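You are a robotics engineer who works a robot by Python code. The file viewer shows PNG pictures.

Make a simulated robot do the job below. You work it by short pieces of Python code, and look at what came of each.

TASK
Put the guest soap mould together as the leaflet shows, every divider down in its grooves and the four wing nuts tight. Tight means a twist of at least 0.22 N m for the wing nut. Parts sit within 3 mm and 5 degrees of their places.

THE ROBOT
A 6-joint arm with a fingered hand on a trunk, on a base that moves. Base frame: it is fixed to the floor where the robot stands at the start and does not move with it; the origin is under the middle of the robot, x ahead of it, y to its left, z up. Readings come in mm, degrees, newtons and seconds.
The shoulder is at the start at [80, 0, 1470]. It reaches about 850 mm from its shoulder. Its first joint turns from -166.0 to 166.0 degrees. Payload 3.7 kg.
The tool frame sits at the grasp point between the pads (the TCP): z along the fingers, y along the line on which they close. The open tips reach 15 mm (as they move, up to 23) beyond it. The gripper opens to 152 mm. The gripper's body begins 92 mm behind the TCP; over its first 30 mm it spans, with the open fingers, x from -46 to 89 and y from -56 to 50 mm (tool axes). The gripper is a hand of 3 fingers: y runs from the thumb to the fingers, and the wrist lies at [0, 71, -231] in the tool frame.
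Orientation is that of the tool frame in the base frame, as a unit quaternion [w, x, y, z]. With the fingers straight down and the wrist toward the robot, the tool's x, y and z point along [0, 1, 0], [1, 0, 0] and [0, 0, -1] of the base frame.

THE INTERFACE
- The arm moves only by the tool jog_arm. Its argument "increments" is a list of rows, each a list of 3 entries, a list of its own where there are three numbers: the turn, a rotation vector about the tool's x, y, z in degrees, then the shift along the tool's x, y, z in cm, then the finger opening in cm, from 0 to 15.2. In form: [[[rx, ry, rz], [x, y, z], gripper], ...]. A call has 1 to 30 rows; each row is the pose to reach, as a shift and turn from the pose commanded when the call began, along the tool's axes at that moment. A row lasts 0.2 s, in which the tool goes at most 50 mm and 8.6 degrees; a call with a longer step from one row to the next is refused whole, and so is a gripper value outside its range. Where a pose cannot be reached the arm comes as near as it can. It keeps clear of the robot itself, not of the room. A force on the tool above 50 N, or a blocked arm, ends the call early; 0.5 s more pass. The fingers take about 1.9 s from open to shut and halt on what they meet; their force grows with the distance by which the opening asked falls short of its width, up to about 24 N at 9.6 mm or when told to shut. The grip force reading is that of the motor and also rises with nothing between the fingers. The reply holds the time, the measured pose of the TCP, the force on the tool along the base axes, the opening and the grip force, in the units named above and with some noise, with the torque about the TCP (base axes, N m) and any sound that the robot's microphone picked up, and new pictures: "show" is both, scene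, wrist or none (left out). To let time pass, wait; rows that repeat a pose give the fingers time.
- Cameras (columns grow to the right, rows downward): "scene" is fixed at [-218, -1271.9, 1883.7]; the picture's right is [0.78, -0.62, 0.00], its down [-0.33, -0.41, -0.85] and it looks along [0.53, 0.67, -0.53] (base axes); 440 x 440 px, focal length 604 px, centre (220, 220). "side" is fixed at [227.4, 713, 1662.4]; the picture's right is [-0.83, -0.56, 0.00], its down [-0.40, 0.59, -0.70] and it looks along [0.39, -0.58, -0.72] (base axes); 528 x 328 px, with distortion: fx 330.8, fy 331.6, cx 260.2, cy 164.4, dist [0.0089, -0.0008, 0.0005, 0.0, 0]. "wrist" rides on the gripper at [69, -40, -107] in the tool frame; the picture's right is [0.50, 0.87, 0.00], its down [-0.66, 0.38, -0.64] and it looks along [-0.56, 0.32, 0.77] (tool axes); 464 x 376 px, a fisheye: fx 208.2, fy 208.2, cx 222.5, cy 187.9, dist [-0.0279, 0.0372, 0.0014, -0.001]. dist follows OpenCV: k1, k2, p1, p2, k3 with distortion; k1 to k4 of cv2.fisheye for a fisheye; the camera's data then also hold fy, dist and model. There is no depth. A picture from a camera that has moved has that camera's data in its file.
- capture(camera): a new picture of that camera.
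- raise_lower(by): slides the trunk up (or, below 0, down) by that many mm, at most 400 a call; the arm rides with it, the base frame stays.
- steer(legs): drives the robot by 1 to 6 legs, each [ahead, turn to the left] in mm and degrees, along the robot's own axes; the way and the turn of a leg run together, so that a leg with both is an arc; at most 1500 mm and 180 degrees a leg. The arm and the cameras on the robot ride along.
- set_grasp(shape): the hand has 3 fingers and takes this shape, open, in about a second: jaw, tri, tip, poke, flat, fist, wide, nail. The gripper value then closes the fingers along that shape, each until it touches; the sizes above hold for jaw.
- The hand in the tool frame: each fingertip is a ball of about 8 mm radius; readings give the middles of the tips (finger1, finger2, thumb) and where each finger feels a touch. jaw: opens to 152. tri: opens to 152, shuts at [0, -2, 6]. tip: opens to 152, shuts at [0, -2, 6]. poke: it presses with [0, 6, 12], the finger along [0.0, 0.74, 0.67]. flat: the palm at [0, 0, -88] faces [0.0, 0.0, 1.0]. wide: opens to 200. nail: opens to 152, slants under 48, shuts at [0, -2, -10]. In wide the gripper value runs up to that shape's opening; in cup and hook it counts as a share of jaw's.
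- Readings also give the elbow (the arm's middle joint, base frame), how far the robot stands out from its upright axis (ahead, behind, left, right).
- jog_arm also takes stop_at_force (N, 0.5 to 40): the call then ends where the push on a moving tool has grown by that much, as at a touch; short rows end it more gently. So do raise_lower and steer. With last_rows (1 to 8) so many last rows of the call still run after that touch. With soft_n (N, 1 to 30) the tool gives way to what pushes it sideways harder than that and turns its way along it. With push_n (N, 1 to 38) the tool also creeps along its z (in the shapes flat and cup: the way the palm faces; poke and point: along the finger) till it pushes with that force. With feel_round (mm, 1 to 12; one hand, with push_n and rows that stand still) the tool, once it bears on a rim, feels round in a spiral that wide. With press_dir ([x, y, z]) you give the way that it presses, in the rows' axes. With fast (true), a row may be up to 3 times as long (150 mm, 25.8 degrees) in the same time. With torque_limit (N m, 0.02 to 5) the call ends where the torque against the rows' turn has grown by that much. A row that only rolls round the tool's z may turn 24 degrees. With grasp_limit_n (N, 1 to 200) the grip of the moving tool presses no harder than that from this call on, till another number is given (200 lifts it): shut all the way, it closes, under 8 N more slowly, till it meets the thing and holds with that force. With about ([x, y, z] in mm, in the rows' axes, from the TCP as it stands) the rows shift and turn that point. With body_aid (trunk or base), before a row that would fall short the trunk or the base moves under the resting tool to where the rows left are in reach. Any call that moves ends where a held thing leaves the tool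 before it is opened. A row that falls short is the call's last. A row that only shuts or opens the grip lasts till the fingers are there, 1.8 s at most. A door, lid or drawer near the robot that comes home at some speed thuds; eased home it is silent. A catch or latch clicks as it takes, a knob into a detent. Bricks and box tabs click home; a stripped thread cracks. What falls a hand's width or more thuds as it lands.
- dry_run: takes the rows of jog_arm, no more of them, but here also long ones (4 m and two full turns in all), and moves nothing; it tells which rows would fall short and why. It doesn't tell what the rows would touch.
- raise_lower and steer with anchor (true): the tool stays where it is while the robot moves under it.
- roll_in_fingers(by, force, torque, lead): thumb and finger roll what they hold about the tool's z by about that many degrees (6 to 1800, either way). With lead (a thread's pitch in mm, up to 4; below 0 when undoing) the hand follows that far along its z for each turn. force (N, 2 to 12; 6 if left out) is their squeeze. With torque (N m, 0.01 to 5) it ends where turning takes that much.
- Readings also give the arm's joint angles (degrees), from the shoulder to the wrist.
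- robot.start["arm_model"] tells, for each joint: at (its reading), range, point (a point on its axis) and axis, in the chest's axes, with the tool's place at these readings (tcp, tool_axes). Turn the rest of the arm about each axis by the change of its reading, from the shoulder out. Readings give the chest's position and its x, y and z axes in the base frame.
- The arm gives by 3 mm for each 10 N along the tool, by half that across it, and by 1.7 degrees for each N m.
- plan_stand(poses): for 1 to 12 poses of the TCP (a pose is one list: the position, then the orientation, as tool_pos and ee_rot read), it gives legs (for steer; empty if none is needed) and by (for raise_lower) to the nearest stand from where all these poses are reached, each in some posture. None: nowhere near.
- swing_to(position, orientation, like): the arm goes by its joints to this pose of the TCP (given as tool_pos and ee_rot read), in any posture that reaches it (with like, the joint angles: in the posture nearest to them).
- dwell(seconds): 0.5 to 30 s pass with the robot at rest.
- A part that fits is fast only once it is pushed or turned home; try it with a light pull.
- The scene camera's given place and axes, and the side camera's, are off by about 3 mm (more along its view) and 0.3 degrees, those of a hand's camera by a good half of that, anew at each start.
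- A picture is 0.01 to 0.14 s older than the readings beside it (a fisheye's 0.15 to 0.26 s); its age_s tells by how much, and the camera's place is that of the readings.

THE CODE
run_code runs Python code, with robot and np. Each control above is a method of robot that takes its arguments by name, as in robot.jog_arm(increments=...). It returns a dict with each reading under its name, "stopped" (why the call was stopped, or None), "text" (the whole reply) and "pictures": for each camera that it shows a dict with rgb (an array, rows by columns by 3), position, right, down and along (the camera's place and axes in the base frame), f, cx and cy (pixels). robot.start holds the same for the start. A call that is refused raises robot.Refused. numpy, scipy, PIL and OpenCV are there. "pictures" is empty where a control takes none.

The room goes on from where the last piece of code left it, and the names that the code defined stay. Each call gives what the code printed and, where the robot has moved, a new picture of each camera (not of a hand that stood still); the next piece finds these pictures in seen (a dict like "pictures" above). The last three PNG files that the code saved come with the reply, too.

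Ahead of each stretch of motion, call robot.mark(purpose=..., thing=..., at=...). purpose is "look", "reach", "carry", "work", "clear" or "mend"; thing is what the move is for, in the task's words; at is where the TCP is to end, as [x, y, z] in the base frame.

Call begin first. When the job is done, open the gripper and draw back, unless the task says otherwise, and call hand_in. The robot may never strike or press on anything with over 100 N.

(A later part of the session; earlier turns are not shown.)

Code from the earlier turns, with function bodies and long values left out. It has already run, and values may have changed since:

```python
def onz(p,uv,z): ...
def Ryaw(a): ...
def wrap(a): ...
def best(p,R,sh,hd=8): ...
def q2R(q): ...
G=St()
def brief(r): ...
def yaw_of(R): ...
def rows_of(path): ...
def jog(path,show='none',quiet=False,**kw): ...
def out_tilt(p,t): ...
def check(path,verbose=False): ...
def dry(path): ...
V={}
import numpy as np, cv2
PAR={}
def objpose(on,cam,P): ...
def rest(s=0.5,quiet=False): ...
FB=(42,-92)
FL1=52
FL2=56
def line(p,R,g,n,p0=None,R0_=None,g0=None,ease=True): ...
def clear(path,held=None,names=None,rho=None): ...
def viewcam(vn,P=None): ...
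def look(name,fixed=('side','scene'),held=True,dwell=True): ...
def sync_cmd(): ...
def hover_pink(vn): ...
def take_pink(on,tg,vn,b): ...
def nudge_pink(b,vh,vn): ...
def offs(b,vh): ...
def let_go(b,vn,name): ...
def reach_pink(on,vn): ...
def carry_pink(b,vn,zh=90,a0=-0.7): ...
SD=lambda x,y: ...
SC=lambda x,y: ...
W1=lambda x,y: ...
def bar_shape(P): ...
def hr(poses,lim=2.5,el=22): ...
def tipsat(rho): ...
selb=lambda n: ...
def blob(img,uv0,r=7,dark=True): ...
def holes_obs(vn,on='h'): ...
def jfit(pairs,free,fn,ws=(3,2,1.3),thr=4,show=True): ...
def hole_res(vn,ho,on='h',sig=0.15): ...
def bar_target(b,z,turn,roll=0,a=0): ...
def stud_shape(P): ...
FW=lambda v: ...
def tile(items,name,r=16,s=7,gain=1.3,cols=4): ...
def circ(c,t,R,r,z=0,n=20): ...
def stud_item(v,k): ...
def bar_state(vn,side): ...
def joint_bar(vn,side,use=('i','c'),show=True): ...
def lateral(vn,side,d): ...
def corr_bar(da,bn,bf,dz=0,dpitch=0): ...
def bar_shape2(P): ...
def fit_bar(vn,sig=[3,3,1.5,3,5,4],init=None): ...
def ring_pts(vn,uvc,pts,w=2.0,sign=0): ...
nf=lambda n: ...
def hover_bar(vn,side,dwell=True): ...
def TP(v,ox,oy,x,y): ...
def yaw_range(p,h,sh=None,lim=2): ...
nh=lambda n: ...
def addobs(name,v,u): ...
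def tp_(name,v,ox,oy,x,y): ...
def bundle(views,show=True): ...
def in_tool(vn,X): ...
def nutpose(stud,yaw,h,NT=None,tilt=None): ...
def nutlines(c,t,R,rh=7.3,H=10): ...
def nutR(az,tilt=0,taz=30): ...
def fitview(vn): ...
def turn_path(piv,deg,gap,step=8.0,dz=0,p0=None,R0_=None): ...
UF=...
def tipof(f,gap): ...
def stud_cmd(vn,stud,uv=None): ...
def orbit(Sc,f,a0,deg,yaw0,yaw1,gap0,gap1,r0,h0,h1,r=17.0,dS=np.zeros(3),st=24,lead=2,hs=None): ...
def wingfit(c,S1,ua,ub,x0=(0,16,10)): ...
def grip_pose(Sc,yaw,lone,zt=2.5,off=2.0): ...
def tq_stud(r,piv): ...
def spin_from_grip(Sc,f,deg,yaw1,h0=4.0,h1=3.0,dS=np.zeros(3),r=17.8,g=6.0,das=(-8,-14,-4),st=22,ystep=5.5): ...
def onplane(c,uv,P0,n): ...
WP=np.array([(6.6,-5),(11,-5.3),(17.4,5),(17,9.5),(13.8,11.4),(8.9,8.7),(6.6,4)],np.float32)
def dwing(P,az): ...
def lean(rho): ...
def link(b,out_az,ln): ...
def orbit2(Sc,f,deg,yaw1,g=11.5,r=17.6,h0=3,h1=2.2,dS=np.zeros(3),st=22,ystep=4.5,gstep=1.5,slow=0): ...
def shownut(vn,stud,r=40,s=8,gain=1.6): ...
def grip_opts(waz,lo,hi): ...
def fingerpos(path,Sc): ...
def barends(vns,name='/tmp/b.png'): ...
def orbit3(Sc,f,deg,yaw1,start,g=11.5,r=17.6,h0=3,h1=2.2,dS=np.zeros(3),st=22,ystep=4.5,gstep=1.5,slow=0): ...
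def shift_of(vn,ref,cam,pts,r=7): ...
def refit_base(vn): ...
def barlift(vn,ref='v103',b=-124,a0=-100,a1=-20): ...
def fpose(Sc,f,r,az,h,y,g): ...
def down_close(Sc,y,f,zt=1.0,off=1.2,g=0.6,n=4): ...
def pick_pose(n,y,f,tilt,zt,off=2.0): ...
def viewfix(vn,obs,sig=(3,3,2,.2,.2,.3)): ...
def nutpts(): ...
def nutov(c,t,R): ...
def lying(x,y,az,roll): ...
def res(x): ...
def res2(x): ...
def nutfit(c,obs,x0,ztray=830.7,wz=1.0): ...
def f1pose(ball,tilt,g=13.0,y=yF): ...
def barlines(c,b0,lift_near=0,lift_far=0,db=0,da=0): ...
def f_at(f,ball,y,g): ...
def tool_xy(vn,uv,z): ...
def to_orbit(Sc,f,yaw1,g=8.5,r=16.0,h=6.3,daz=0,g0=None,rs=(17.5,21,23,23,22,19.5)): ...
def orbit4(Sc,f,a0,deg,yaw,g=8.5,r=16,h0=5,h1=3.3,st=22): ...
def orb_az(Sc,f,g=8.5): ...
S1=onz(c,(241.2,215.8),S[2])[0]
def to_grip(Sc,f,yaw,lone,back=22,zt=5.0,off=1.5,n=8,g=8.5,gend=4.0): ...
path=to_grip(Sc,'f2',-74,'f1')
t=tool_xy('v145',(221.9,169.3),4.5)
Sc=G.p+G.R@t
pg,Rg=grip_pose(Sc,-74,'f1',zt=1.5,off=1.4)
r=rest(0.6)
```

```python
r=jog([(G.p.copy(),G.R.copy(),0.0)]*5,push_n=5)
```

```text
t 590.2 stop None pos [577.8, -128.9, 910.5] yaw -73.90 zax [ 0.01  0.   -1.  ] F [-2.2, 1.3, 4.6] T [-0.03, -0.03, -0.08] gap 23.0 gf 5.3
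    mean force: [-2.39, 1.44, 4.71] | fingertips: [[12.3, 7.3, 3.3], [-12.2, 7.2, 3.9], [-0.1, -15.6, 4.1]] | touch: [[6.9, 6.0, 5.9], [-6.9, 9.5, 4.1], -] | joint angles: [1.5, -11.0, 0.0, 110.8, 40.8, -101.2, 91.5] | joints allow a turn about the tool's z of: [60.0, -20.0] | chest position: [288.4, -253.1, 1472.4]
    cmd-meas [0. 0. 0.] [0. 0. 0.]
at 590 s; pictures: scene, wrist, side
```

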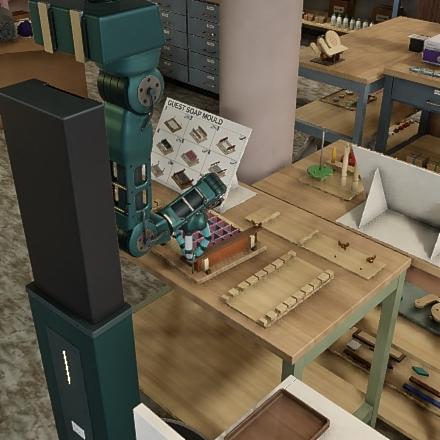

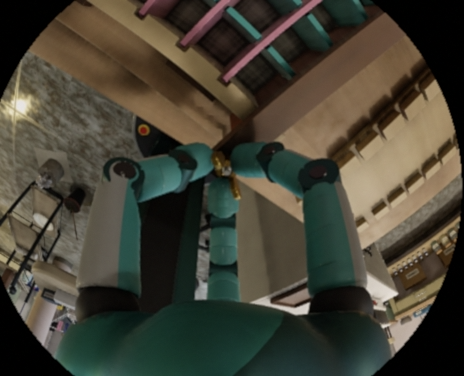

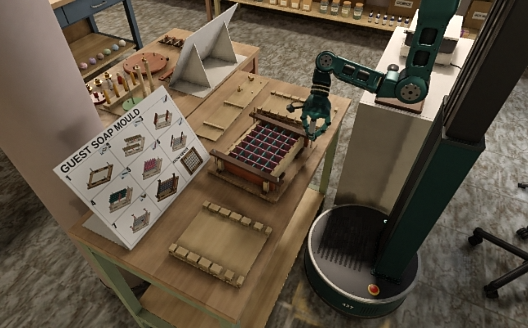

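```python
print(sync_cmd(),G.p)
pg,Rg=grip_pose(Sc,-74,'f1',zt=2.0,off=1.4); print(pg)
r=jog([(G.p.copy(),G.R.copy(),2.0),(pg,Rg,3.0),(pg,Rg,3.0)],grasp_limit_n=200)
r=jog([(pg,Rg,0.5)]*5,grasp_limit_n=200)
```

```text
(array([ 0.36, -1.08, -2.27]), array([-0.18,  0.32, -0.09])) [ 578.16 -129.98  908.23]
[ 578.77 -130.78  910.3 ]
t 592.6 stop None pos [579.2, -130.0, 909.9] yaw -73.90 zax [ 0.  0. -1.] F [-0.3, -0.7, -0.3] T [-0.02, -0.04, -0.03] gap 29.8 gf 0.2
    fingertips: [[17.2, 9.5, 4.1], [-18.6, 9.7, 3.5], [-0.4, -18.1, 4.6]] | touch: [-, [-10.7, 13.8, 2.2], -] | joint angles: [1.8, -11.0, 0.0, 110.7, 40.7, -101.4, 91.1] | joints allow a turn about the tool's z of: [60.0, -20.0] | chest position: [289.7, -252.9, 1471.8]
    cmd-meas [-0.43 -0.78  0.4 ] [-0.15  0.21 -0.1 ]
t 594.7 stop None pos [578.7, -129.9, 910.4] yaw -73.56 zax [ 0. -0. -1.] F [-1.2, 0.2, 1.8] T [-0.17, 0.16, 0.1] gap 11.4 gf 16.6
    mean force: [-0.67, -0.02, 1.66] | fingertips: [[12.0, 6.9, 6.5], [-15.9, 8.9, 7.0], [0.2, -11.9, 5.9]] | touch: [[6.4, 4.7, 6.4], [-15.3, 6.0, 15.2], [1.0, -7.0, 6.3]] | joint angles: [1.6, -10.8, 0.0, 110.6, 40.5, -101.8, 91.5] | joints allow a turn about the tool's z of: [60.0, -20.0] | chest position: [289.2, -252.6, 1471.9]
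    cmd-meas [ 0.07 -0.88 -0.1 ] [ 0.23  0.03 -0.44]
at 595 s; pictures: scene, wrist, side
```

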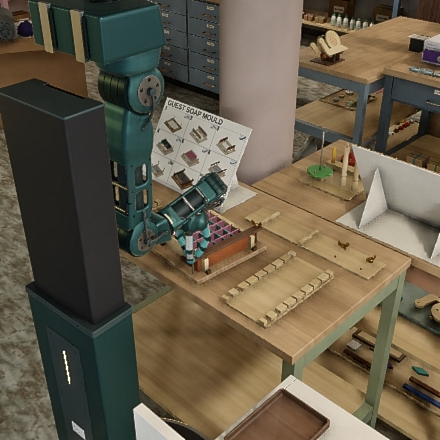

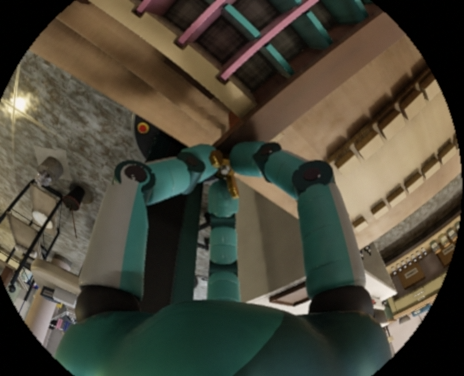

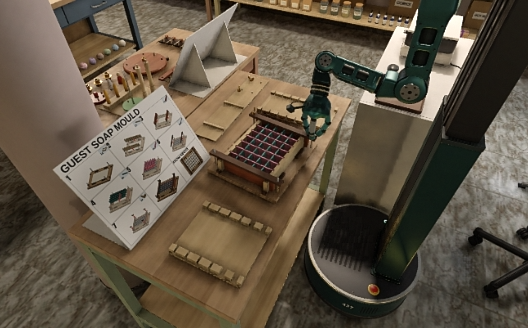

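```python
piv=np.array([1.0,0.6,0])
def tq_mean(piv,n=3):
    o=[]
    for i in range(n):
        r=rest(quiet=True); o.append(tq_stud(r,piv))
    return np.round(o,3)
path=turn_path(piv,-58,0.5,step=4)
if check(path)>2:
    r=jog(path,push_n=2.5,torque_limit=0.24); print('tq',tq_stud(r,piv))
    look('v147',held=False); print('tq',tq_stud(G.last,piv)); brief(G.last); shownut('v147','SNR')
```

```text
rows 16 min margin 14.6
t 598.8 stop None pos [577.5, -128.8, 911.0] yaw -131.73 zax [-0. -0. -1.] F [-3.9, 2.4, 1.5] T [-0.04, 0.1, 0.14] gap 10.3 gf 13.7
    fingertips: [[11.2, 6.2, 5.0], [-6.0, 3.7, 2.7], [-0.1, -8.4, 4.5]] | touch: [[8.1, 4.9, 6.2], [-3.7, 3.7, 9.8], [1.9, -8.2, 6.1]] | joint angles: [-7.5, -21.1, 0.0, 118.7, 20.7, -63.3, 147.0] | joints allow a turn about the tool's z of: [10.0, -80.0] | chest position: [288.8, -251.7, 1472.1]
    cmd-meas [0. 0. 0.] [0. 0. 0.]
tq 0.14350959874766916
tq 0.13392591219871544
t 599.3 stop None pos [577.4, -128.8, 910.9] yaw -131.73 zax [-0. -0. -1.] F [-3.9, 1.2, 1.4] T [-0.1, 0.08, 0.13] gap 10.8 gf 14.0
    mean force: [-3.64, 2.22, 0.76] | fingertips: [[10.7, 5.5, 4.6], [-6.0, 3.7, 2.7], [0.6, -8.9, 3.8]] | touch: [[7.6, 4.7, 6.0], [-4.1, 3.9, 9.2], [2.5, -7.6, 6.1]] | joint angles: [-7.5, -21.1, 0.0, 118.6, 20.7, -63.2, 147.0] | chest position: [288.7, -251.7, 1472.2]
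scores [4174, 4172, 4171, 4171, 4171, 2727]
n 1099 median |r| 0.14 
stud in tool [ 2.22 -0.07  2.84] [223.75 170.28]
at 599 s; pictures: scene, wrist, side, a.png
```

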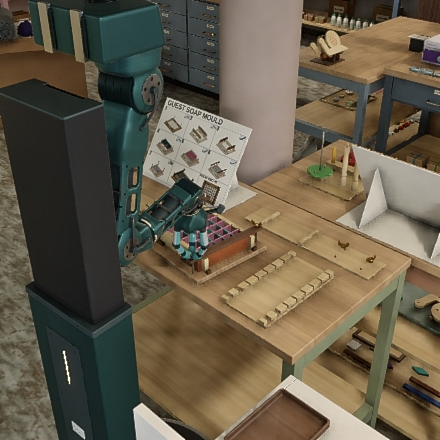

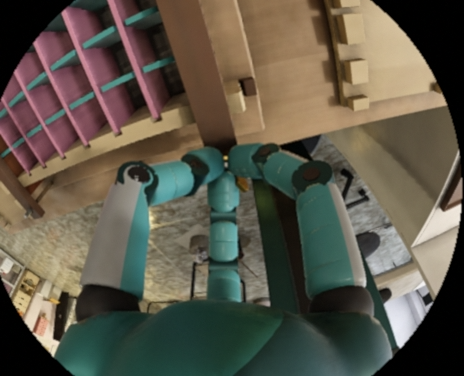

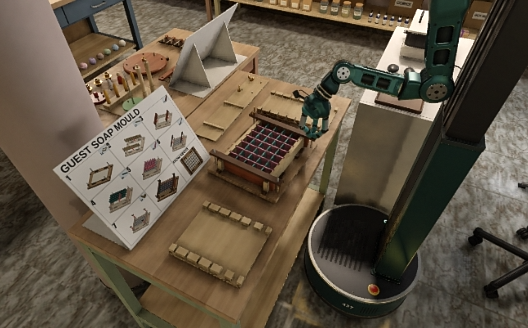

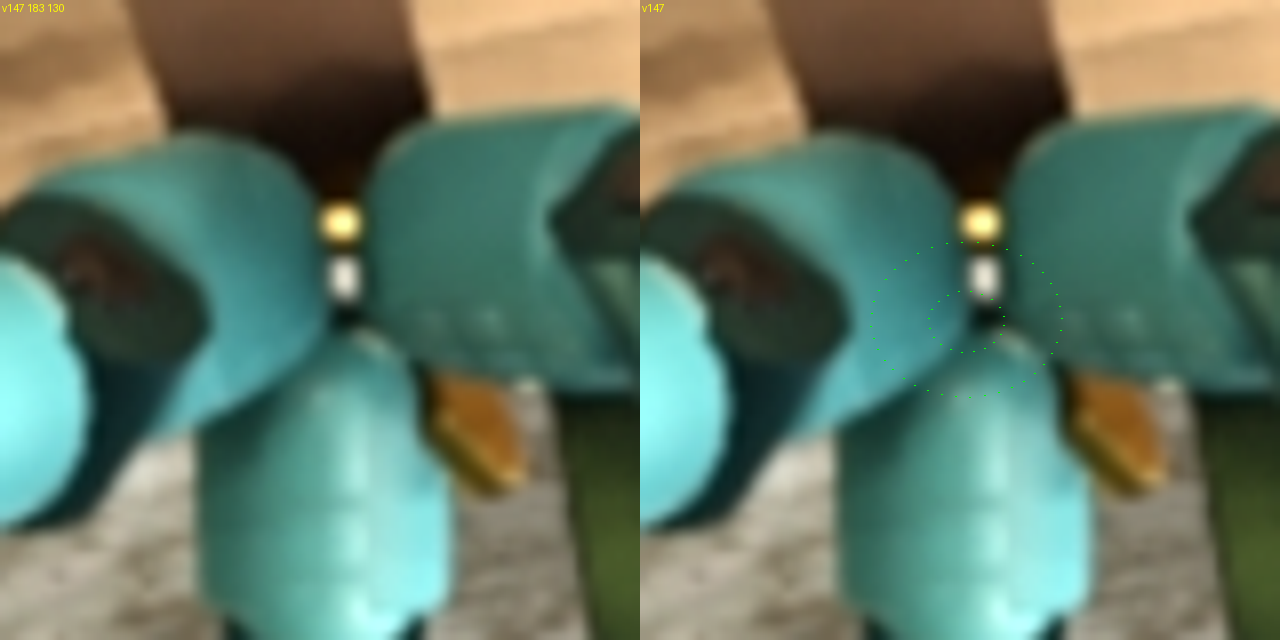

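```python
print(WP, FB, FL1, FL2, [round(lean(r_),1) for r_ in (12,16,20,28)])
c=viewcam('v147'); S=objpose('SNR',None,PAR)[0]
for dz in (6,8):
    X=onz(c,(244.5,189.0),S[2]+dz)[0]; d=X-S1*[1,1,0]; d=X-onz(c,(225.8,168.5),S[2])[0]; print(d.round(1),np.degrees(np.arctan2(d[1],d[0])))
# nut pictures on the tray, for the wing's outline
print([k for k in V if k.startswith('v12')][:60])
```

```text
[[ 6.6 -5. ]
 [11.  -5.3]
 [17.4  5. ]
 [17.   9.5]
 [13.8 11.4]
 [ 8.9  8.7]
 [ 6.6  4. ]] (42, -92) 52 56 [np.float64(38.5), np.float64(38.1), np.float64(37.2), np.float64(34.6)]
[-14.2  -9.5   6. ] -146.1816926165286
[-12.5  -9.6   8. ] -142.44270527086687
['v12', 'v120', 'v120b', 'v121', 'v121b', 'v122', 'v123', 'v123i', 'v123c', 'v124', 'v124i', 'v124c', 'v125', 'v125i', 'v125c', 'v125b', 'v126', 'v126i', 'v126c', 'v127', 'v128', 'v129', 'v129b']
at 599 s; pictures: none, as the robot has not moved
```

```python
print(sync_cmd(),G.p)
def couple_pose(Sc,yaw,C,gap,zt=7.0,k=0.5,rho=None):
    R=Ryaw(yaw); rho=8+5*gap if rho is None else rho
    return Sc-R@(-UF[C]*rho*k+[0,0,zt]),R
def couple_opts(waz,lo,hi,lead=52):
    o=[]
    for C,d in(('th',90),('f1',-30),('f2',30)):
        for s in(0,180):
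            y=wrap(waz+lead+s-d)
            if lo<=y<=hi: o.append((round(float(y),1),C))
    return sorted(o,reverse=True)
print(couple_opts(36,-140,-40))
def regrip_path(Sc,yaw,C,gap=1.6,gopen=4.6,zt=7.0,ystep=8.0,nopen=2):
    y0=yaw_of(G.R); p0=G.p.copy(); out=[(p0,G.R.copy(),g_) for g_ in np.linspace(2.6,gopen,nopen)] if nopen else []
    n=int(np.ceil(abs(yaw-y0)/ystep))+1; pe,Re=couple_pose(Sc,yaw,C,gap,zt); pm=Sc+[0,0,zt]
    v=np.ones(n); v[0]=0.6; v[-1]=0.5; ss=np.cumsum(v)/v.sum()
    for i,s in enumerate(ss):
        k1=min(1,(i+1)/3); k2=np.clip((i+1-(n-3))/3,0,1)
        p=p0+(pm-p0)*k1+(pe-pm)*k2
        out.append((p,Ryaw(y0+(yaw-y0)*s),gopen if i<n-1 else gopen-1.2))
    return out+[(pe,Re,max(gap,gopen-2.2)),(pe,Re,gap),(pe,Re,gap)]
Sc=np.array([580.1,-131.2,908.2])
path=regrip_path(Sc,-62,'f1'); fingerpos(path,Sc); clear(path); dry(path)
robot.mark(purpose='work',thing='wing nut (near right)',at=path[-1][0].round(1).tolist())
if check(path)>2:
    r=jog(path); look('v148',held=False); brief(G.last); shownut('v148','SNR')
```

```text
(array([ 2.25, -1.03, -0.84]), array([ 0.02, -0.24, -0.27])) [ 579.75 -129.83  910.16]
[(-62.0, 'f1'), (-122.0, 'f2')]
2.6 ['f1 r20 az-72 h-4', 'f2 r22 az165 h-4', 'th r22 az51 h-4']
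4.6 ['f1 r30 az-72 h-4', 'f2 r32 az166 h-4', 'th r32 az50 h-4']
4.6 ['f1 r30 az-67 h-2', 'f2 r31 az171 h-2', 'th r32 az54 h-2']
4.6 ['f1 r31 az-59 h-1', 'f2 r31 az179 h-1', 'th r31 az61 h-1']
4.6 ['f1 r31 az-52 h1', 'f2 r31 az-172 h1', 'th r31 az68 h1']
4.6 ['f1 r31 az-44 h1', 'f2 r31 az-164 h1', 'th r31 az76 h1']
4.6 ['f1 r31 az-37 h1', 'f2 r31 az-157 h1', 'th r31 az83 h1']
4.6 ['f1 r31 az-29 h1', 'f2 r31 az-149 h1', 'th r31 az91 h1']
4.6 ['f1 r31 az-21 h1', 'f2 r31 az-141 h1', 'th r31 az99 h1']
4.6 ['f1 r34 az-13 h1', 'f2 r29 az-130 h1', 'th r30 az102 h1']
4.6 ['f1 r36 az-5 h1', 'f2 r28 az-117 h1', 'th r29 az105 h1']
3.4 ['f1 r33 az-2 h1', 'f2 r22 az-104 h1', 'th r22 az100 h1']
2.4 ['f1 r28 az-2 h1', 'f2 r17 az-99 h1', 'th r17 az95 h1']
1.6 ['f1 r24 az-2 h1', 'f2 r14 az-92 h1', 'th r14 az88 h1']
1.6 ['f1 r24 az-2 h1', 'f2 r14 az-92 h1', 'th r14 az88 h1']
0:BR_/h 1:BR_/h 5:BR_/h 8:BR_/h 10:BR_/h 10:BR_/h 8:BR_/h 6:BR_/h 5:BR_/h 5:BR_/h 5:BR_/h 5:BR_/h 3:stud/h 0:stud/h 0:stud/h
every row is in reach
fingertips at the last pose, as now bent (base frame): [[601.0, -132.0, 911.0], [584.0, -138.0, 912.0], [584.0, -124.0, 911.0]]
rows 15 min margin 4.5
t 606.0 stop None pos [588.3, -130.5, 914.3] yaw -61.98 zax [ 0.  0. -1.] F [-1.3, -1.4, 0.3] T [0.0, -0.01, 0.03] gap 16.8 gf 3.6
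    mean force: [-0.72, -0.45, 0.19] | fingertips: [[6.8, 3.5, 1.7], [-12.6, 6.9, 4.1], [-0.3, -14.1, 5.9]] | touch: [-, [-12.2, 1.9, 13.0], [0.8, -8.3, 5.7]] | joint angles: [1.7, -6.9, 0.0, 108.0, 40.7, -110.2, 83.1] | joints allow a turn about the tool's z of: [80.0, 0.0] | chest position: [286.7, -253.9, 1472.9]
    cmd-meas [-0.2  -0.98  0.9 ] [-0.14  0.08 -0.02]
t 606.5 stop None pos [588.5, -130.2, 914.6] yaw -61.98 zax [ 0.  0. -1.] F [-1.1, -0.2, 2.0] T [-0.01, 0.01, 0.03] gap 15.3 gf 1.7
    mean force: [-1.17, -0.65, 1.59] | fingertips: [[8.7, 5.5, 3.5], [-12.1, 7.5, 4.2], [0.3, -14.7, 4.7]] | touch: [-, [-10.8, 2.5, 12.4], [0.9, -8.4, 4.8]] | joint angles: [1.7, -6.8, 0.0, 108.0, 40.7, -110.2, 83.2] | chest position: [286.7, -253.8, 1472.9]
scores [2526, 2523, 2522, 1741, 1740, 1739]
n 586 median |r| 0.21 
stud in tool [-6.3  -5.48  5.7 ] [210.24 173.59]
at 606 s; pictures: scene, wrist, side, a.png
```

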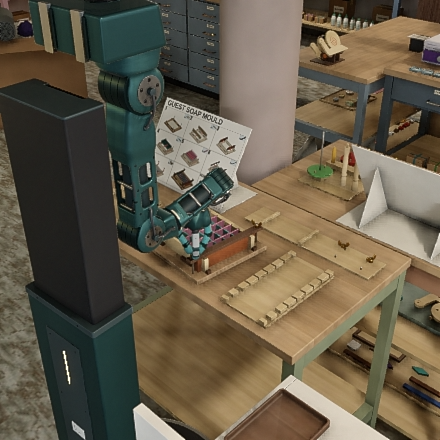

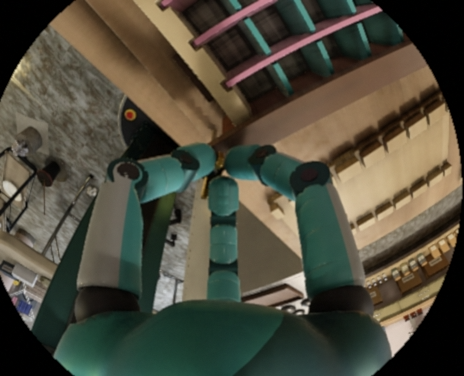

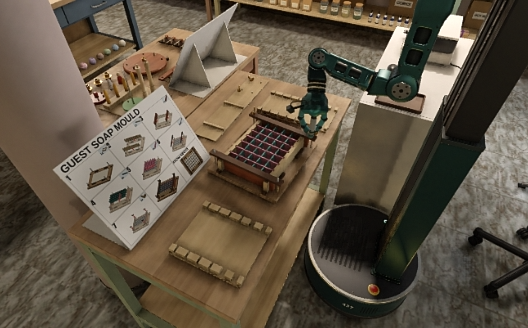

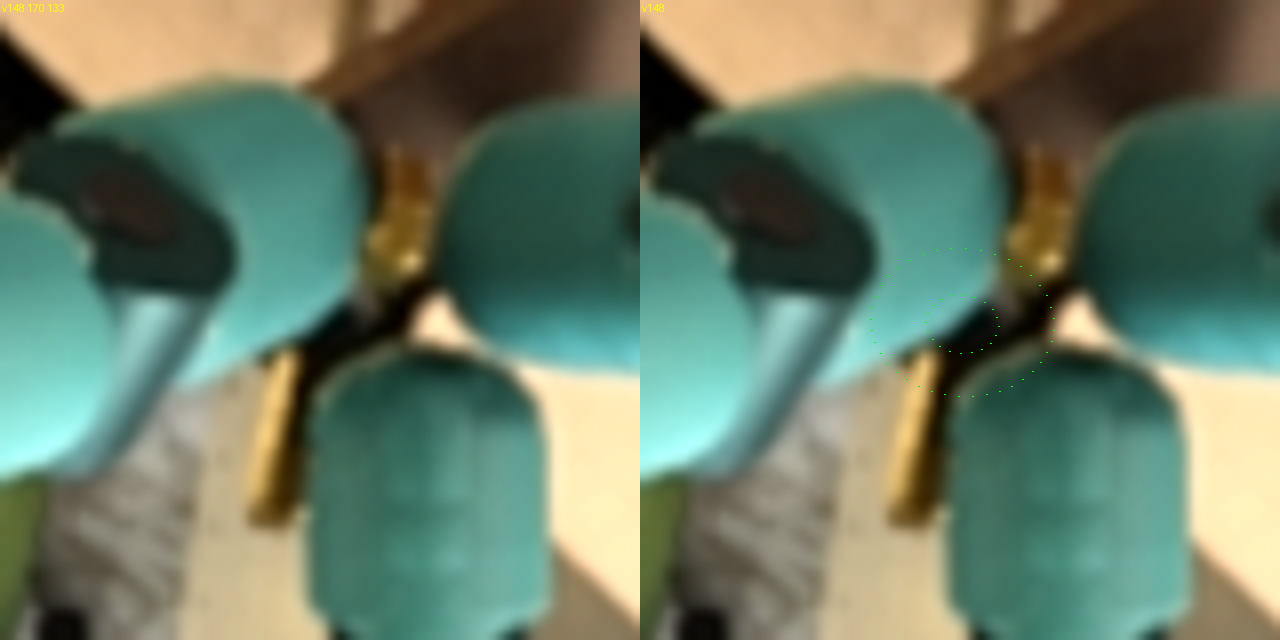

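```python
piv=np.array([-6.3,-4.3,0])
path=turn_path(piv,-32,1.6,step=4,dz=-0.3)
if check(path)>2:
    r=jog(path,torque_limit=0.3); print('tq',tq_stud(r,piv))
    look('v149',held=False); print('tq',tq_stud(G.last,piv)); brief(G.last); shownut('v149','SNR')
```

```text
rows 9 min margin 6.2
t 608.6 stop None pos [586.4, -136.7, 915.2] yaw -93.90 zax [-0.  0. -1.] F [0.1, -1.1, 3.0] T [0.02, 0.04, 0.13] gap 15.7 gf 0.8
    fingertips: [[13.1, 6.9, 6.2], [-12.1, 7.5, 4.2], [0.5, -19.3, 7.4]] | touch: [-, [-17.7, 4.1, 3.7], [3.1, -12.8, 6.8]] | joint angles: [3.2, -13.6, 0.0, 114.0, 39.1, -90.5, 106.0] | joints allow a turn about the tool's z of: [50.0, -40.0] | chest position: [286.9, -254.3, 1472.9]
    cmd-meas [ 0.1   1.33 -0.3 ] [-0.12 -0.23 -0.1 ]
tq 0.12387953254827545
tq 0.14328017912064045
t 609.1 stop None pos [586.5, -136.6, 915.2] yaw -93.90 zax [-0.  0. -1.] F [0.1, -1.2, 2.7] T [0.01, 0.04, 0.15] gap 15.7 gf 1.3
    mean force: [-0.03, -2.02, 2.62] | fingertips: [[13.1, 6.9, 6.2], [-12.1, 7.5, 4.2], [0.5, -19.3, 7.4]] | touch: [-, [-17.2, 4.1, 4.0], [3.1, -12.4, 7.1]] | joint angles: [3.1, -13.6, 0.0, 114.1, 39.0, -90.5, 106.0] | chest position: [286.9, -254.2, 1472.9]
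scores [2446, 2446, 2446, 2446, 2445, 1180]
n 661 median |r| 0.18 
stud in tool [-7.02 -5.51  7.4 ] [209.83 172.83]
at 609 s; pictures: scene, wrist, side, a.png
```

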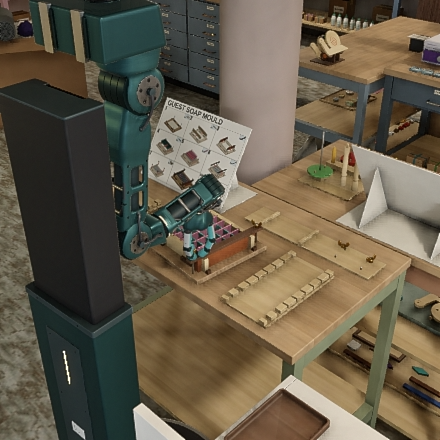

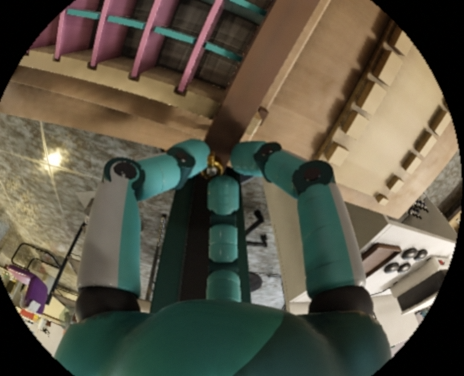

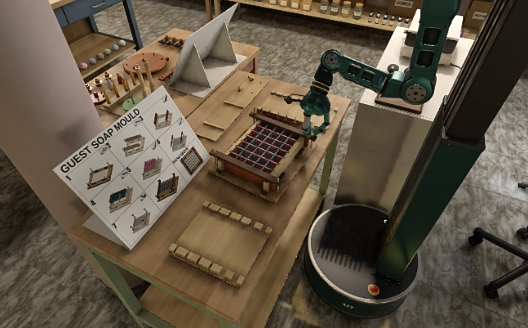

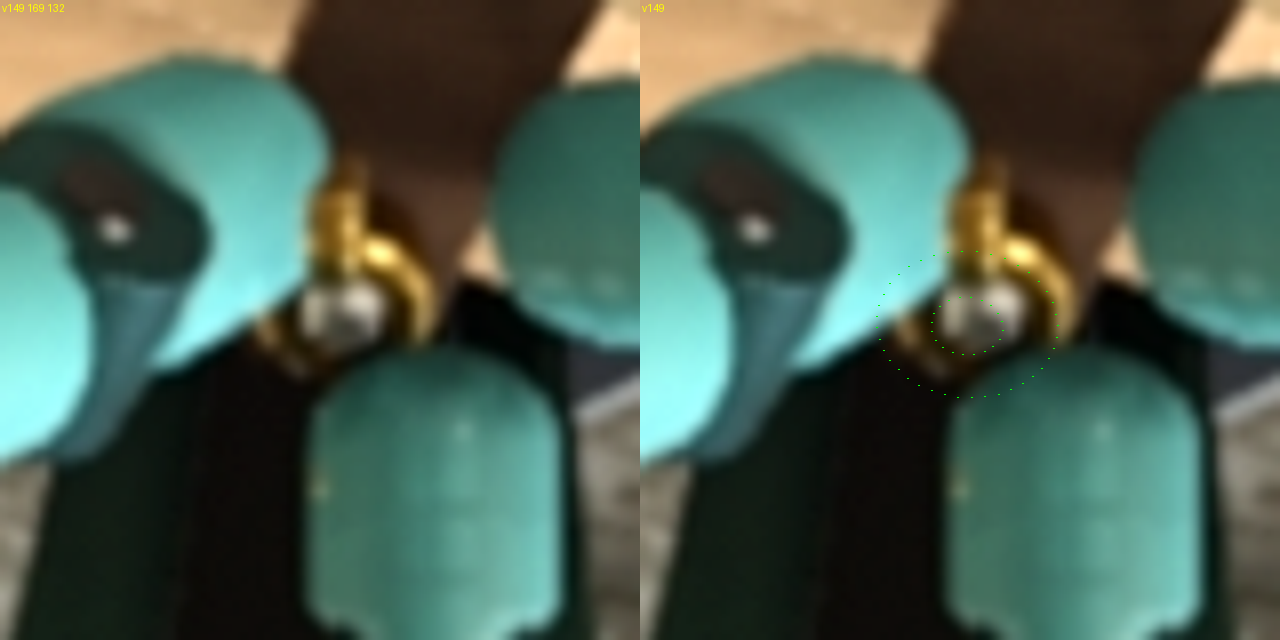

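```python
piv=np.array([-6.3,-4.3,0])
path=turn_path(piv,-20,1.6,step=3.5,dz=-0.5)
if check(path)>2:
    r=jog(path,torque_limit=0.18); print('tq',tq_stud(r,piv))
    look('v150',held=False); print('tq',tq_stud(G.last,piv)); brief(G.last); shownut('v150','SNR')
```

```text
rows 7 min margin 26.3
t 610.8 stop None pos [584.1, -138.8, 916.0] yaw -113.77 zax [-0.  0. -1.] F [-1.0, -3.7, 2.9] T [0.05, 0.04, 0.17] gap 15.5 gf 0.7
    fingertips: [[13.1, 6.9, 6.2], [-12.1, 7.5, 4.2], [0.5, -19.3, 7.4]] | touch: [-, [-18.6, 4.1, 2.7], [3.2, -12.4, 6.7]] | joint angles: [0.9, -17.8, 0.0, 117.3, 33.3, -76.7, 123.1] | joints allow a turn about the tool's z of: [30.0, -60.0] | chest position: [288.6, -256.5, 1471.9]
    cmd-meas [ 0.42  1.67 -1.6 ] [-0.16 -0.2  -0.23]
tq 0.14860429311347392
tq 0.1596766405630234
t 611.3 stop None pos [584.1, -138.8, 916.0] yaw -113.77 zax [-0.  0. -1.] F [0.1, -5.2, 3.1] T [0.03, 0.02, 0.18] gap 15.5 gf 0.6
    mean force: [-0.42, -3.98, 3.37] | fingertips: [[13.1, 6.9, 6.2], [-12.1, 7.5, 4.2], [0.5, -19.3, 7.4]] | touch: [-, [-18.9, 3.6, 3.4], [3.1, -12.7, 7.6]] | joint angles: [0.9, -17.9, 0.0, 117.3, 33.3, -76.7, 123.1] | chest position: [288.8, -256.4, 1471.9]
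scores [3445, 3442, 2461, 2454, 2454, 1970]
n 891 median |r| 0.16 
stud in tool [-7.77 -5.28  7.3 ] [209.6  173.84]
at 611 s; pictures: scene, wrist, side, a.png
```

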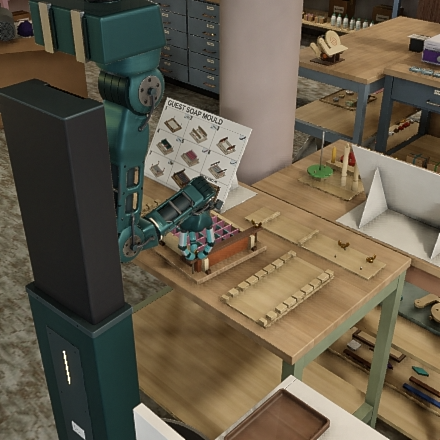

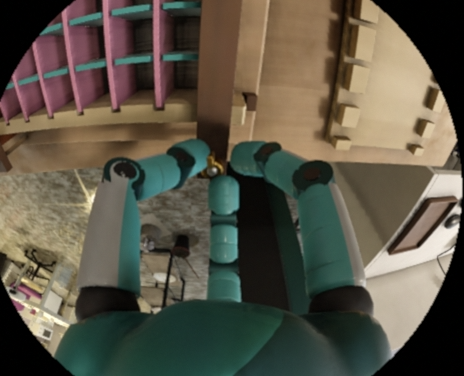

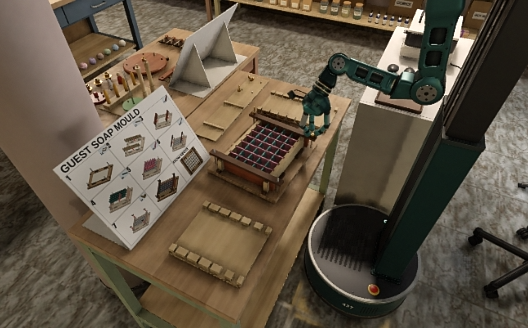

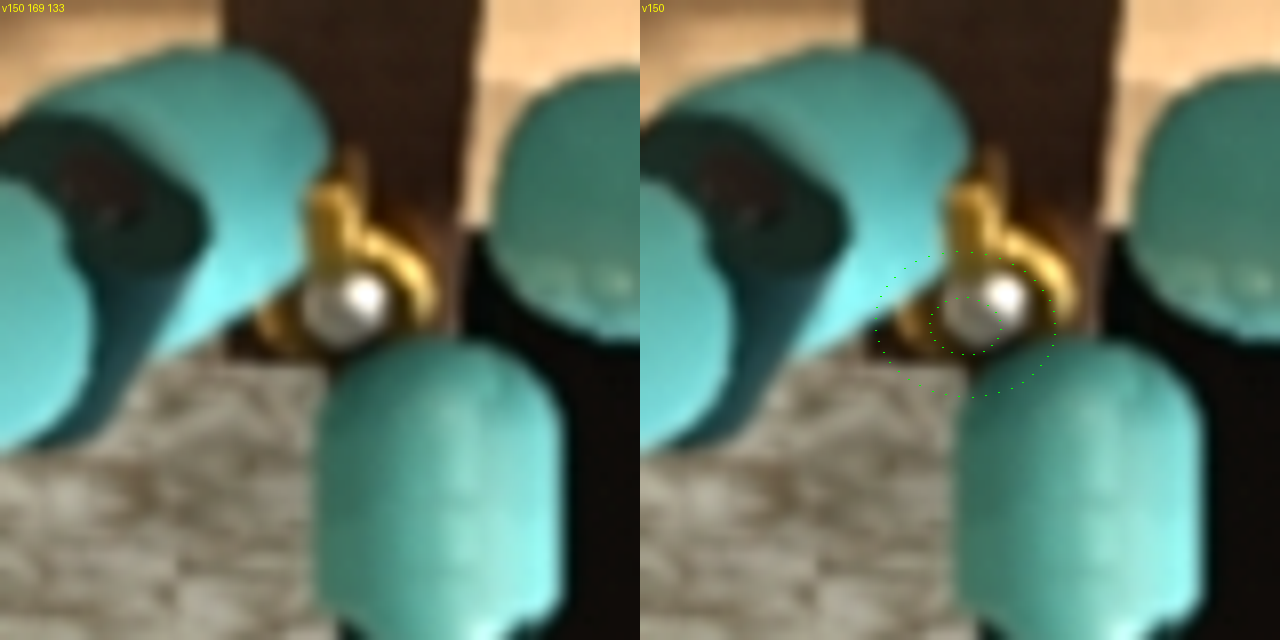

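```python
def stroke(piv,deg,gap,step=4,d=np.zeros(3)):
    path=turn_path(piv,deg,gap,step=step); n=len(path)
    return [(p+np.array(d)*min(1,(i+1)/min(n,4)),R,g) for i,(p,R,g) in enumerate(path)]
for dg in (-22,-26,-30,-34):
    path=stroke(piv,dg,1.6,d=[0,-1.2,-0.3]); print(dg,robot.dry_run(increments=rows_of(path))['text'][:100])
```

```text
-22 every row is in reach
fingertips at the last pose, as now bent (base frame): [[586.0, -154.0, 908.0]
-26 every row is in reach
fingertips at the last pose, as now bent (base frame): [[585.0, -154.0, 908.0]
-30 would fall short: row 9 (row 9: the arm would meet the robot's body; short by 1.0 mm and 4.0 degrees
-34 would fall short: row 9, 10 (row 9: the arm would meet the robot's body; short by 1.0 mm and 6.0 deg
at 611 s; pictures: scene, wrist, side
```

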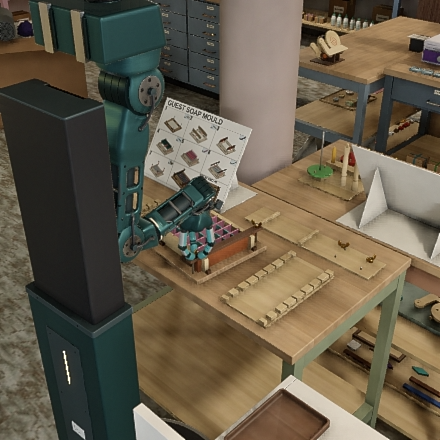

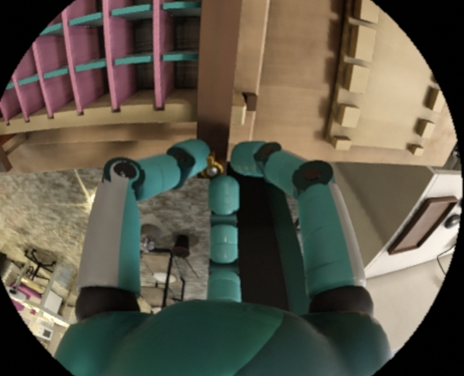

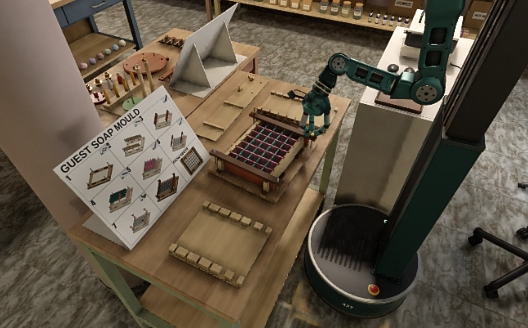

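```python
path=stroke(piv,-25,1.6,d=[0,-1.2,-0.3])
if check(path)>2:
    r=jog(path,torque_limit=0.18); print('tq',tq_stud(r,piv))
    look('v151',held=False); print('tq',tq_stud(G.last,piv)); brief(G.last); shownut('v151','SNR')
```

```text
rows 8 min margin 17.3
t 613.4 stop None pos [580.5, -141.2, 914.0] yaw -138.52 zax [ 0.  0. -1.] F [-2.7, -4.8, 3.4] T [0.06, 0.0, 0.3] gap 15.6 gf 0.4
    fingertips: [[13.1, 6.9, 6.2], [-12.1, 7.5, 4.2], [-0.1, -20.1, 7.1]] | touch: [-, [-18.2, 4.4, 2.0], [2.7, -15.4, 6.9]] | joint angles: [-6.2, -22.1, 0.0, 120.1, 17.3, -61.5, 152.8] | joints allow a turn about the tool's z of: [0.0, -80.0] | chest position: [288.5, -256.1, 1471.9]
    cmd-meas [0.9  1.78 0.1 ] [-0.06  0.15 -0.48]
tq 0.2749987383115462
tq 0.24369958751636406
t 613.9 stop None pos [580.5, -141.2, 914.0] yaw -138.52 zax [ 0.  0. -1.] F [-1.5, -5.2, 2.1] T [0.07, 0.01, 0.26] gap 15.6 gf 0.0
    mean force: [-2.1, -4.73, 3.05] | fingertips: [[13.1, 6.9, 6.2], [-12.1, 7.5, 4.2], [-0.1, -20.1, 7.1]] | touch: [-, [-18.3, 4.6, 1.4], [2.9, -14.5, 7.3]] | joint angles: [-6.2, -22.1, 0.0, 120.1, 17.3, -61.4, 152.9] | chest position: [288.4, -256.4, 1471.9]
scores [4208, 3226, 3224, 3222, 3026, 2596]
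n 1189 median |r| 0.27 
stud in tool [-8.37 -4.57  7.73] [210.15 174.5 ]
at 614 s; pictures: scene, wrist, side, a.png
```

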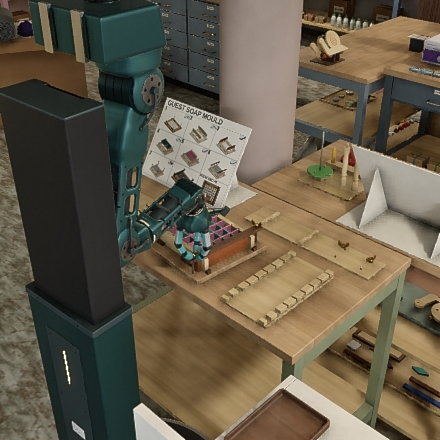

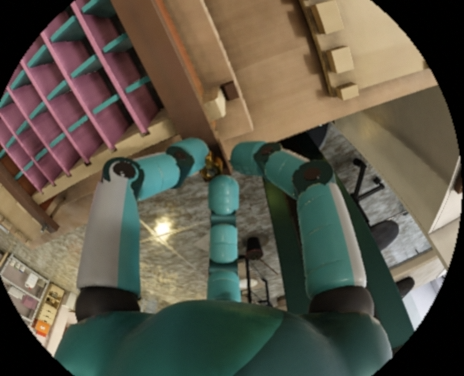

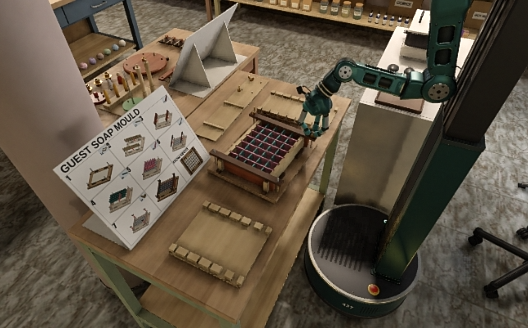

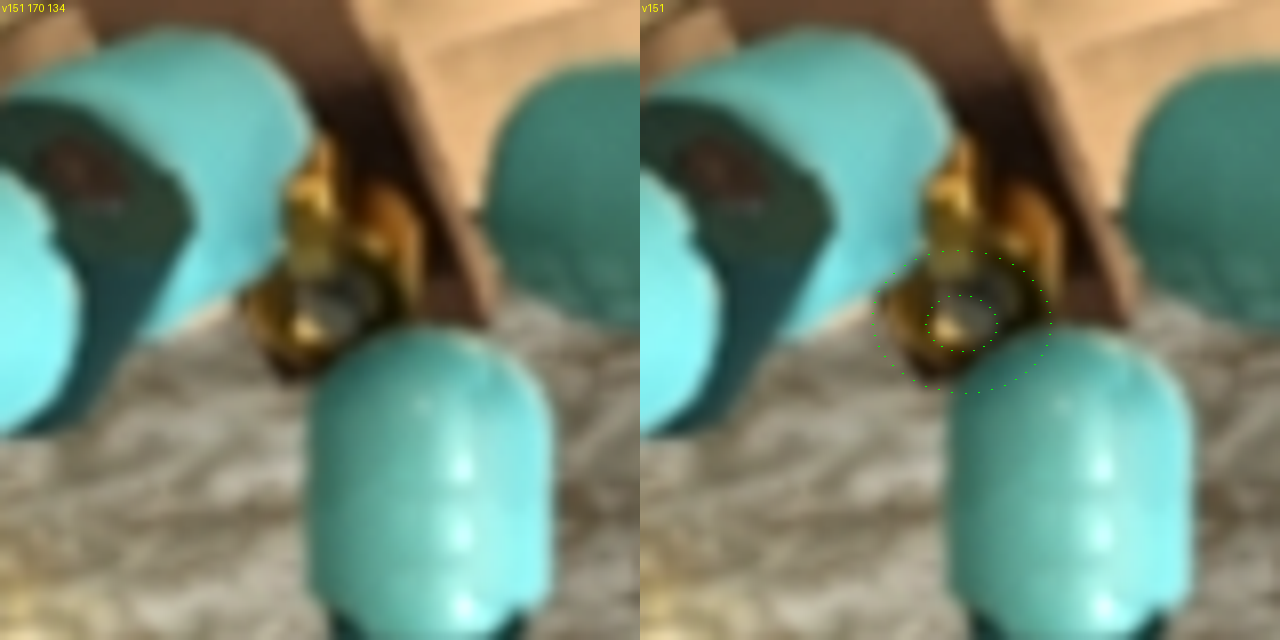

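```python
def tq_mean(piv,n=5):
    o=[]
    for i in range(n):
        r=rest(quiet=True); R=q2R(r['ee_rot']); o.append(r['ft_torque'][2]-np.cross(R@piv/1000,np.array(r['mean force']))[2])
    print('tq',np.round(o,3),'mean %.3f'%np.mean(o),'F',r['mean force']); return np.mean(o)
tq_mean(np.array([-7.5,-4.5,0]))
tile([(vn,(212,170),vn,[]) for vn in ('v149','v150','v151')],'/tmp/a.png',r=22,s=12,gain=2.2,cols=3)
```

```text
tq [0.25 0.24 0.26 0.23 0.24] mean 0.245 F [-2.43, -4.73, 2.91]
at 616 s; pictures: scene, wrist, side, a.png
```

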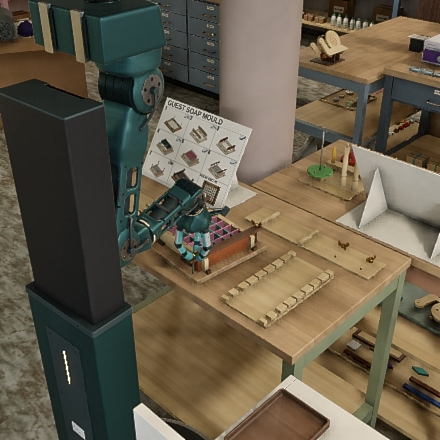

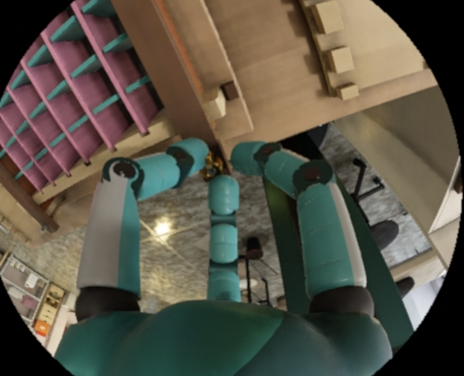

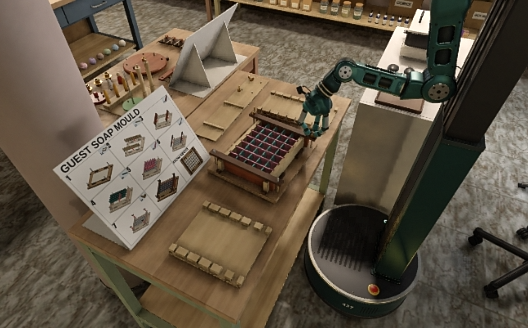

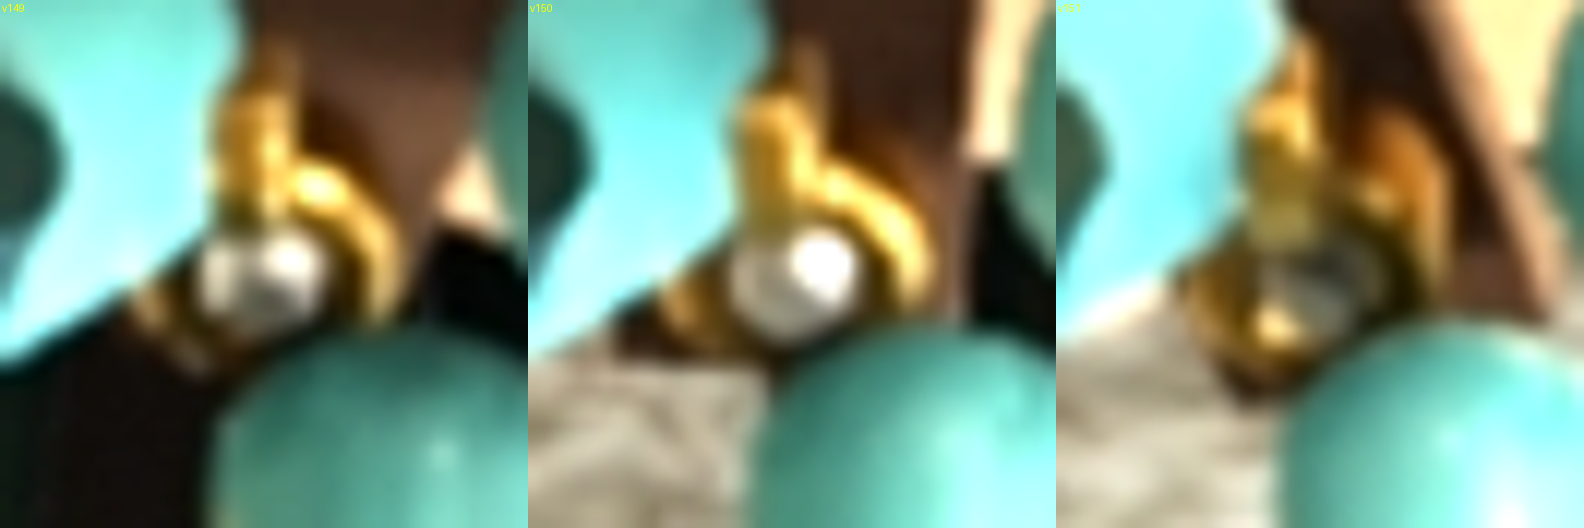

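```python
Sc=np.array([580.1,-131.2,908.2])
for y in (-50,-53,-55,-57,-60):
    p,R=couple_pose(Sc,y,'th',1.6); print(y,round(best(p,R,G.sh,G.hd)[0],1),[round(best(p,out_tilt(p,t)@R,G.sh,G.hd)[0],1) for t in (2,4)])
for vn,uv in (('v149',(211.9,172.0)),('v150',(212.2,172.2))):
    print(vn,stud_cmd(vn,'SNR',uv))
```

```text
-50 -0.5 [np.float64(0.7), np.float64(2.0)]
-53 1.2 [np.float64(2.4), np.float64(3.7)]
-55 2.3 [np.float64(3.6), np.float64(4.9)]
-57 3.5 [np.float64(4.8), np.float64(6.1)]
-60 5.3 [np.float64(6.6), np.float64(7.9)]
v149 [ 581.12 -130.36  907.5 ]
v150 [ 581.11 -130.79  907.11]
at 616 s; pictures: none, as the robot has not moved
```

```python
def regrip_path(Sc,yaw,C,gap=1.6,gopen=4.6,zt=7.0,ystep=8.0,nopen=2):
    y0=yaw_of(G.R); p0=G.p.copy(); out=[]
    n=int(np.ceil(abs(yaw-y0)/ystep))+1; pe,Re=couple_pose(Sc,yaw,C,gap,zt); pm=Sc+[0,0,zt]
    v=np.ones(n); v[0]=0.6; v[-1]=0.5; ss=np.cumsum(v)/v.sum()
    for i,s in enumerate(ss):
        k1=np.clip((i-1)/3,0,1); k2=np.clip((i+1-(n-3))/3,0,1)
        p=p0+(pm-p0)*k1+(pe-pm)*k2
        out.append((p,Ryaw(y0+(yaw-y0)*s),min(gopen,G.gap+1.4*(i+1)) if i<n-1 else gopen-1.0))
    return out+[(pe,Re,2.7),(pe,Re,2.05),(pe,Re,gap),(pe,Re,gap)]
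Sc=np.array([580.7,-130.8,907.9])
path=regrip_path(Sc,-55.5,'th'); fingerpos(path,Sc); clear(path); dry(path); check(path)
```

```text
3.0 ['f1 r32 az-77 h0', 'f2 r22 az-172 h0', 'th r19 az25 h0']
4.4 ['f1 r38 az-71 h0', 'f2 r30 az-170 h0', 'th r24 az39 h0']
4.6 ['f1 r36 az-63 h0', 'f2 r31 az-169 h0', 'th r26 az54 h0']
4.6 ['f1 r33 az-55 h1', 'f2 r31 az-167 h1', 'th r28 az65 h1']
4.6 ['f1 r31 az-44 h1', 'f2 r31 az-164 h1', 'th r31 az76 h1']
4.6 ['f1 r31 az-37 h1', 'f2 r31 az-157 h1', 'th r31 az83 h1']
4.6 ['f1 r31 az-29 h1', 'f2 r31 az-149 h1', 'th r31 az91 h1']
4.6 ['f1 r31 az-22 h1', 'f2 r31 az-142 h1', 'th r31 az98 h1']
4.6 ['f1 r31 az-14 h1', 'f2 r31 az-134 h1', 'th r31 az106 h1']
4.6 ['f1 r29 az-3 h1', 'f2 r30 az-132 h1', 'th r34 az114 h1']
4.6 ['f1 r28 az10 h1', 'f2 r29 az-129 h1', 'th r36 az121 h1']
3.6 ['f1 r23 az22 h1', 'f2 r23 az-133 h1', 'th r34 az125 h1']
2.7 ['f1 r19 az26 h1', 'f2 r19 az-137 h1', 'th r30 az125 h1']
2.0 ['f1 r16 az30 h1', 'f2 r16 az-141 h1', 'th r26 az124 h1']
1.6 ['f1 r14 az34 h1', 'f2 r14 az-146 h1', 'th r24 az125 h1']
1.6 ['f1 r14 az34 h1', 'f2 r14 az-146 h1', 'th r24 az125 h1']
2:stud/h 3:BR_/h 4:BR_/h 7:BR_/h 10:BR_/h 8:BR_/h 6:BR_/h 5:BR_/h 4:BR_/h 4:BR_/h 4:BR_/h 4:BR_/h 4:stud/h 1:stud/h 0:stud/h 0:stud/h
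every row is in reach
fingertips at the last pose, as now bent (base frame): [[591.0, -123.0, 909.0], [570.0, -137.0, 910.0], [565.0, -108.0, 908.0]]
rows 16 min margin 2.7
at 616 s; pictures: scene, wrist, side
```

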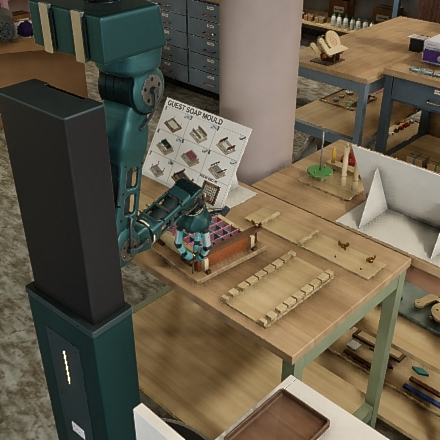

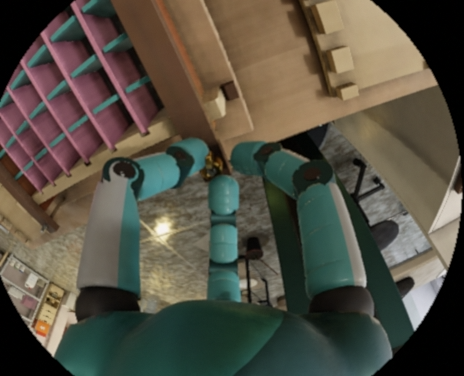

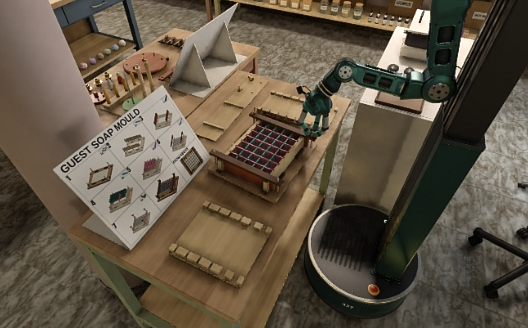

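```python
r=jog(path); look('v152',held=False); brief(G.last); shownut('v152','SNR')
```

```text
t 622.3 stop None pos [577.0, -124.5, 915.3] yaw -55.45 zax [ 0. -0. -1.] F [-0.5, -1.3, 1.4] T [-0.05, -0.05, 0.01] gap 19.4 gf 8.7
    mean force: [0.3, -0.67, 0.84] | fingertips: [[9.8, 5.8, 3.8], [-11.5, 7.5, 3.3], [-0.1, -11.6, 2.6]] | touch: [[5.9, 8.8, 10.2], [-7.9, 5.1, 9.2], -] | joint angles: [-1.1, -7.5, 0.0, 108.6, 40.0, -112.4, 80.1] | joints allow a turn about the tool's z of: [80.0, 0.0] | chest position: [289.7, -254.6, 1474.0]
    cmd-meas [-0.83  0.29 -0.4 ] [ 0.18  0.18 -0.05]
t 622.8 stop None pos [577.0, -124.5, 915.2] yaw -55.45 zax [ 0. -0. -1.] F [1.2, -0.7, 2.5] T [0.01, -0.02, 0.05] gap 19.8 gf 9.8
    mean force: [0.99, -1.08, 1.92] | fingertips: [[9.8, 5.8, 3.8], [-11.5, 7.5, 3.3], [-0.2, -10.7, 1.3]] | touch: [[6.3, 9.4, 9.9], [-7.8, 6.2, 9.2], -] | joint angles: [-1.1, -7.5, 0.0, 108.6, 40.0, -112.4, 80.1] | chest position: [289.8, -254.6, 1474.0]
scores [2981, 2981, 1537, 1537, 1537, 664]
n 587 median |r| 0.16 
stud in tool [0.51 5.76 5.33] [230.09 173.54]
at 623 s; pictures: scene, wrist, side, a.png
```

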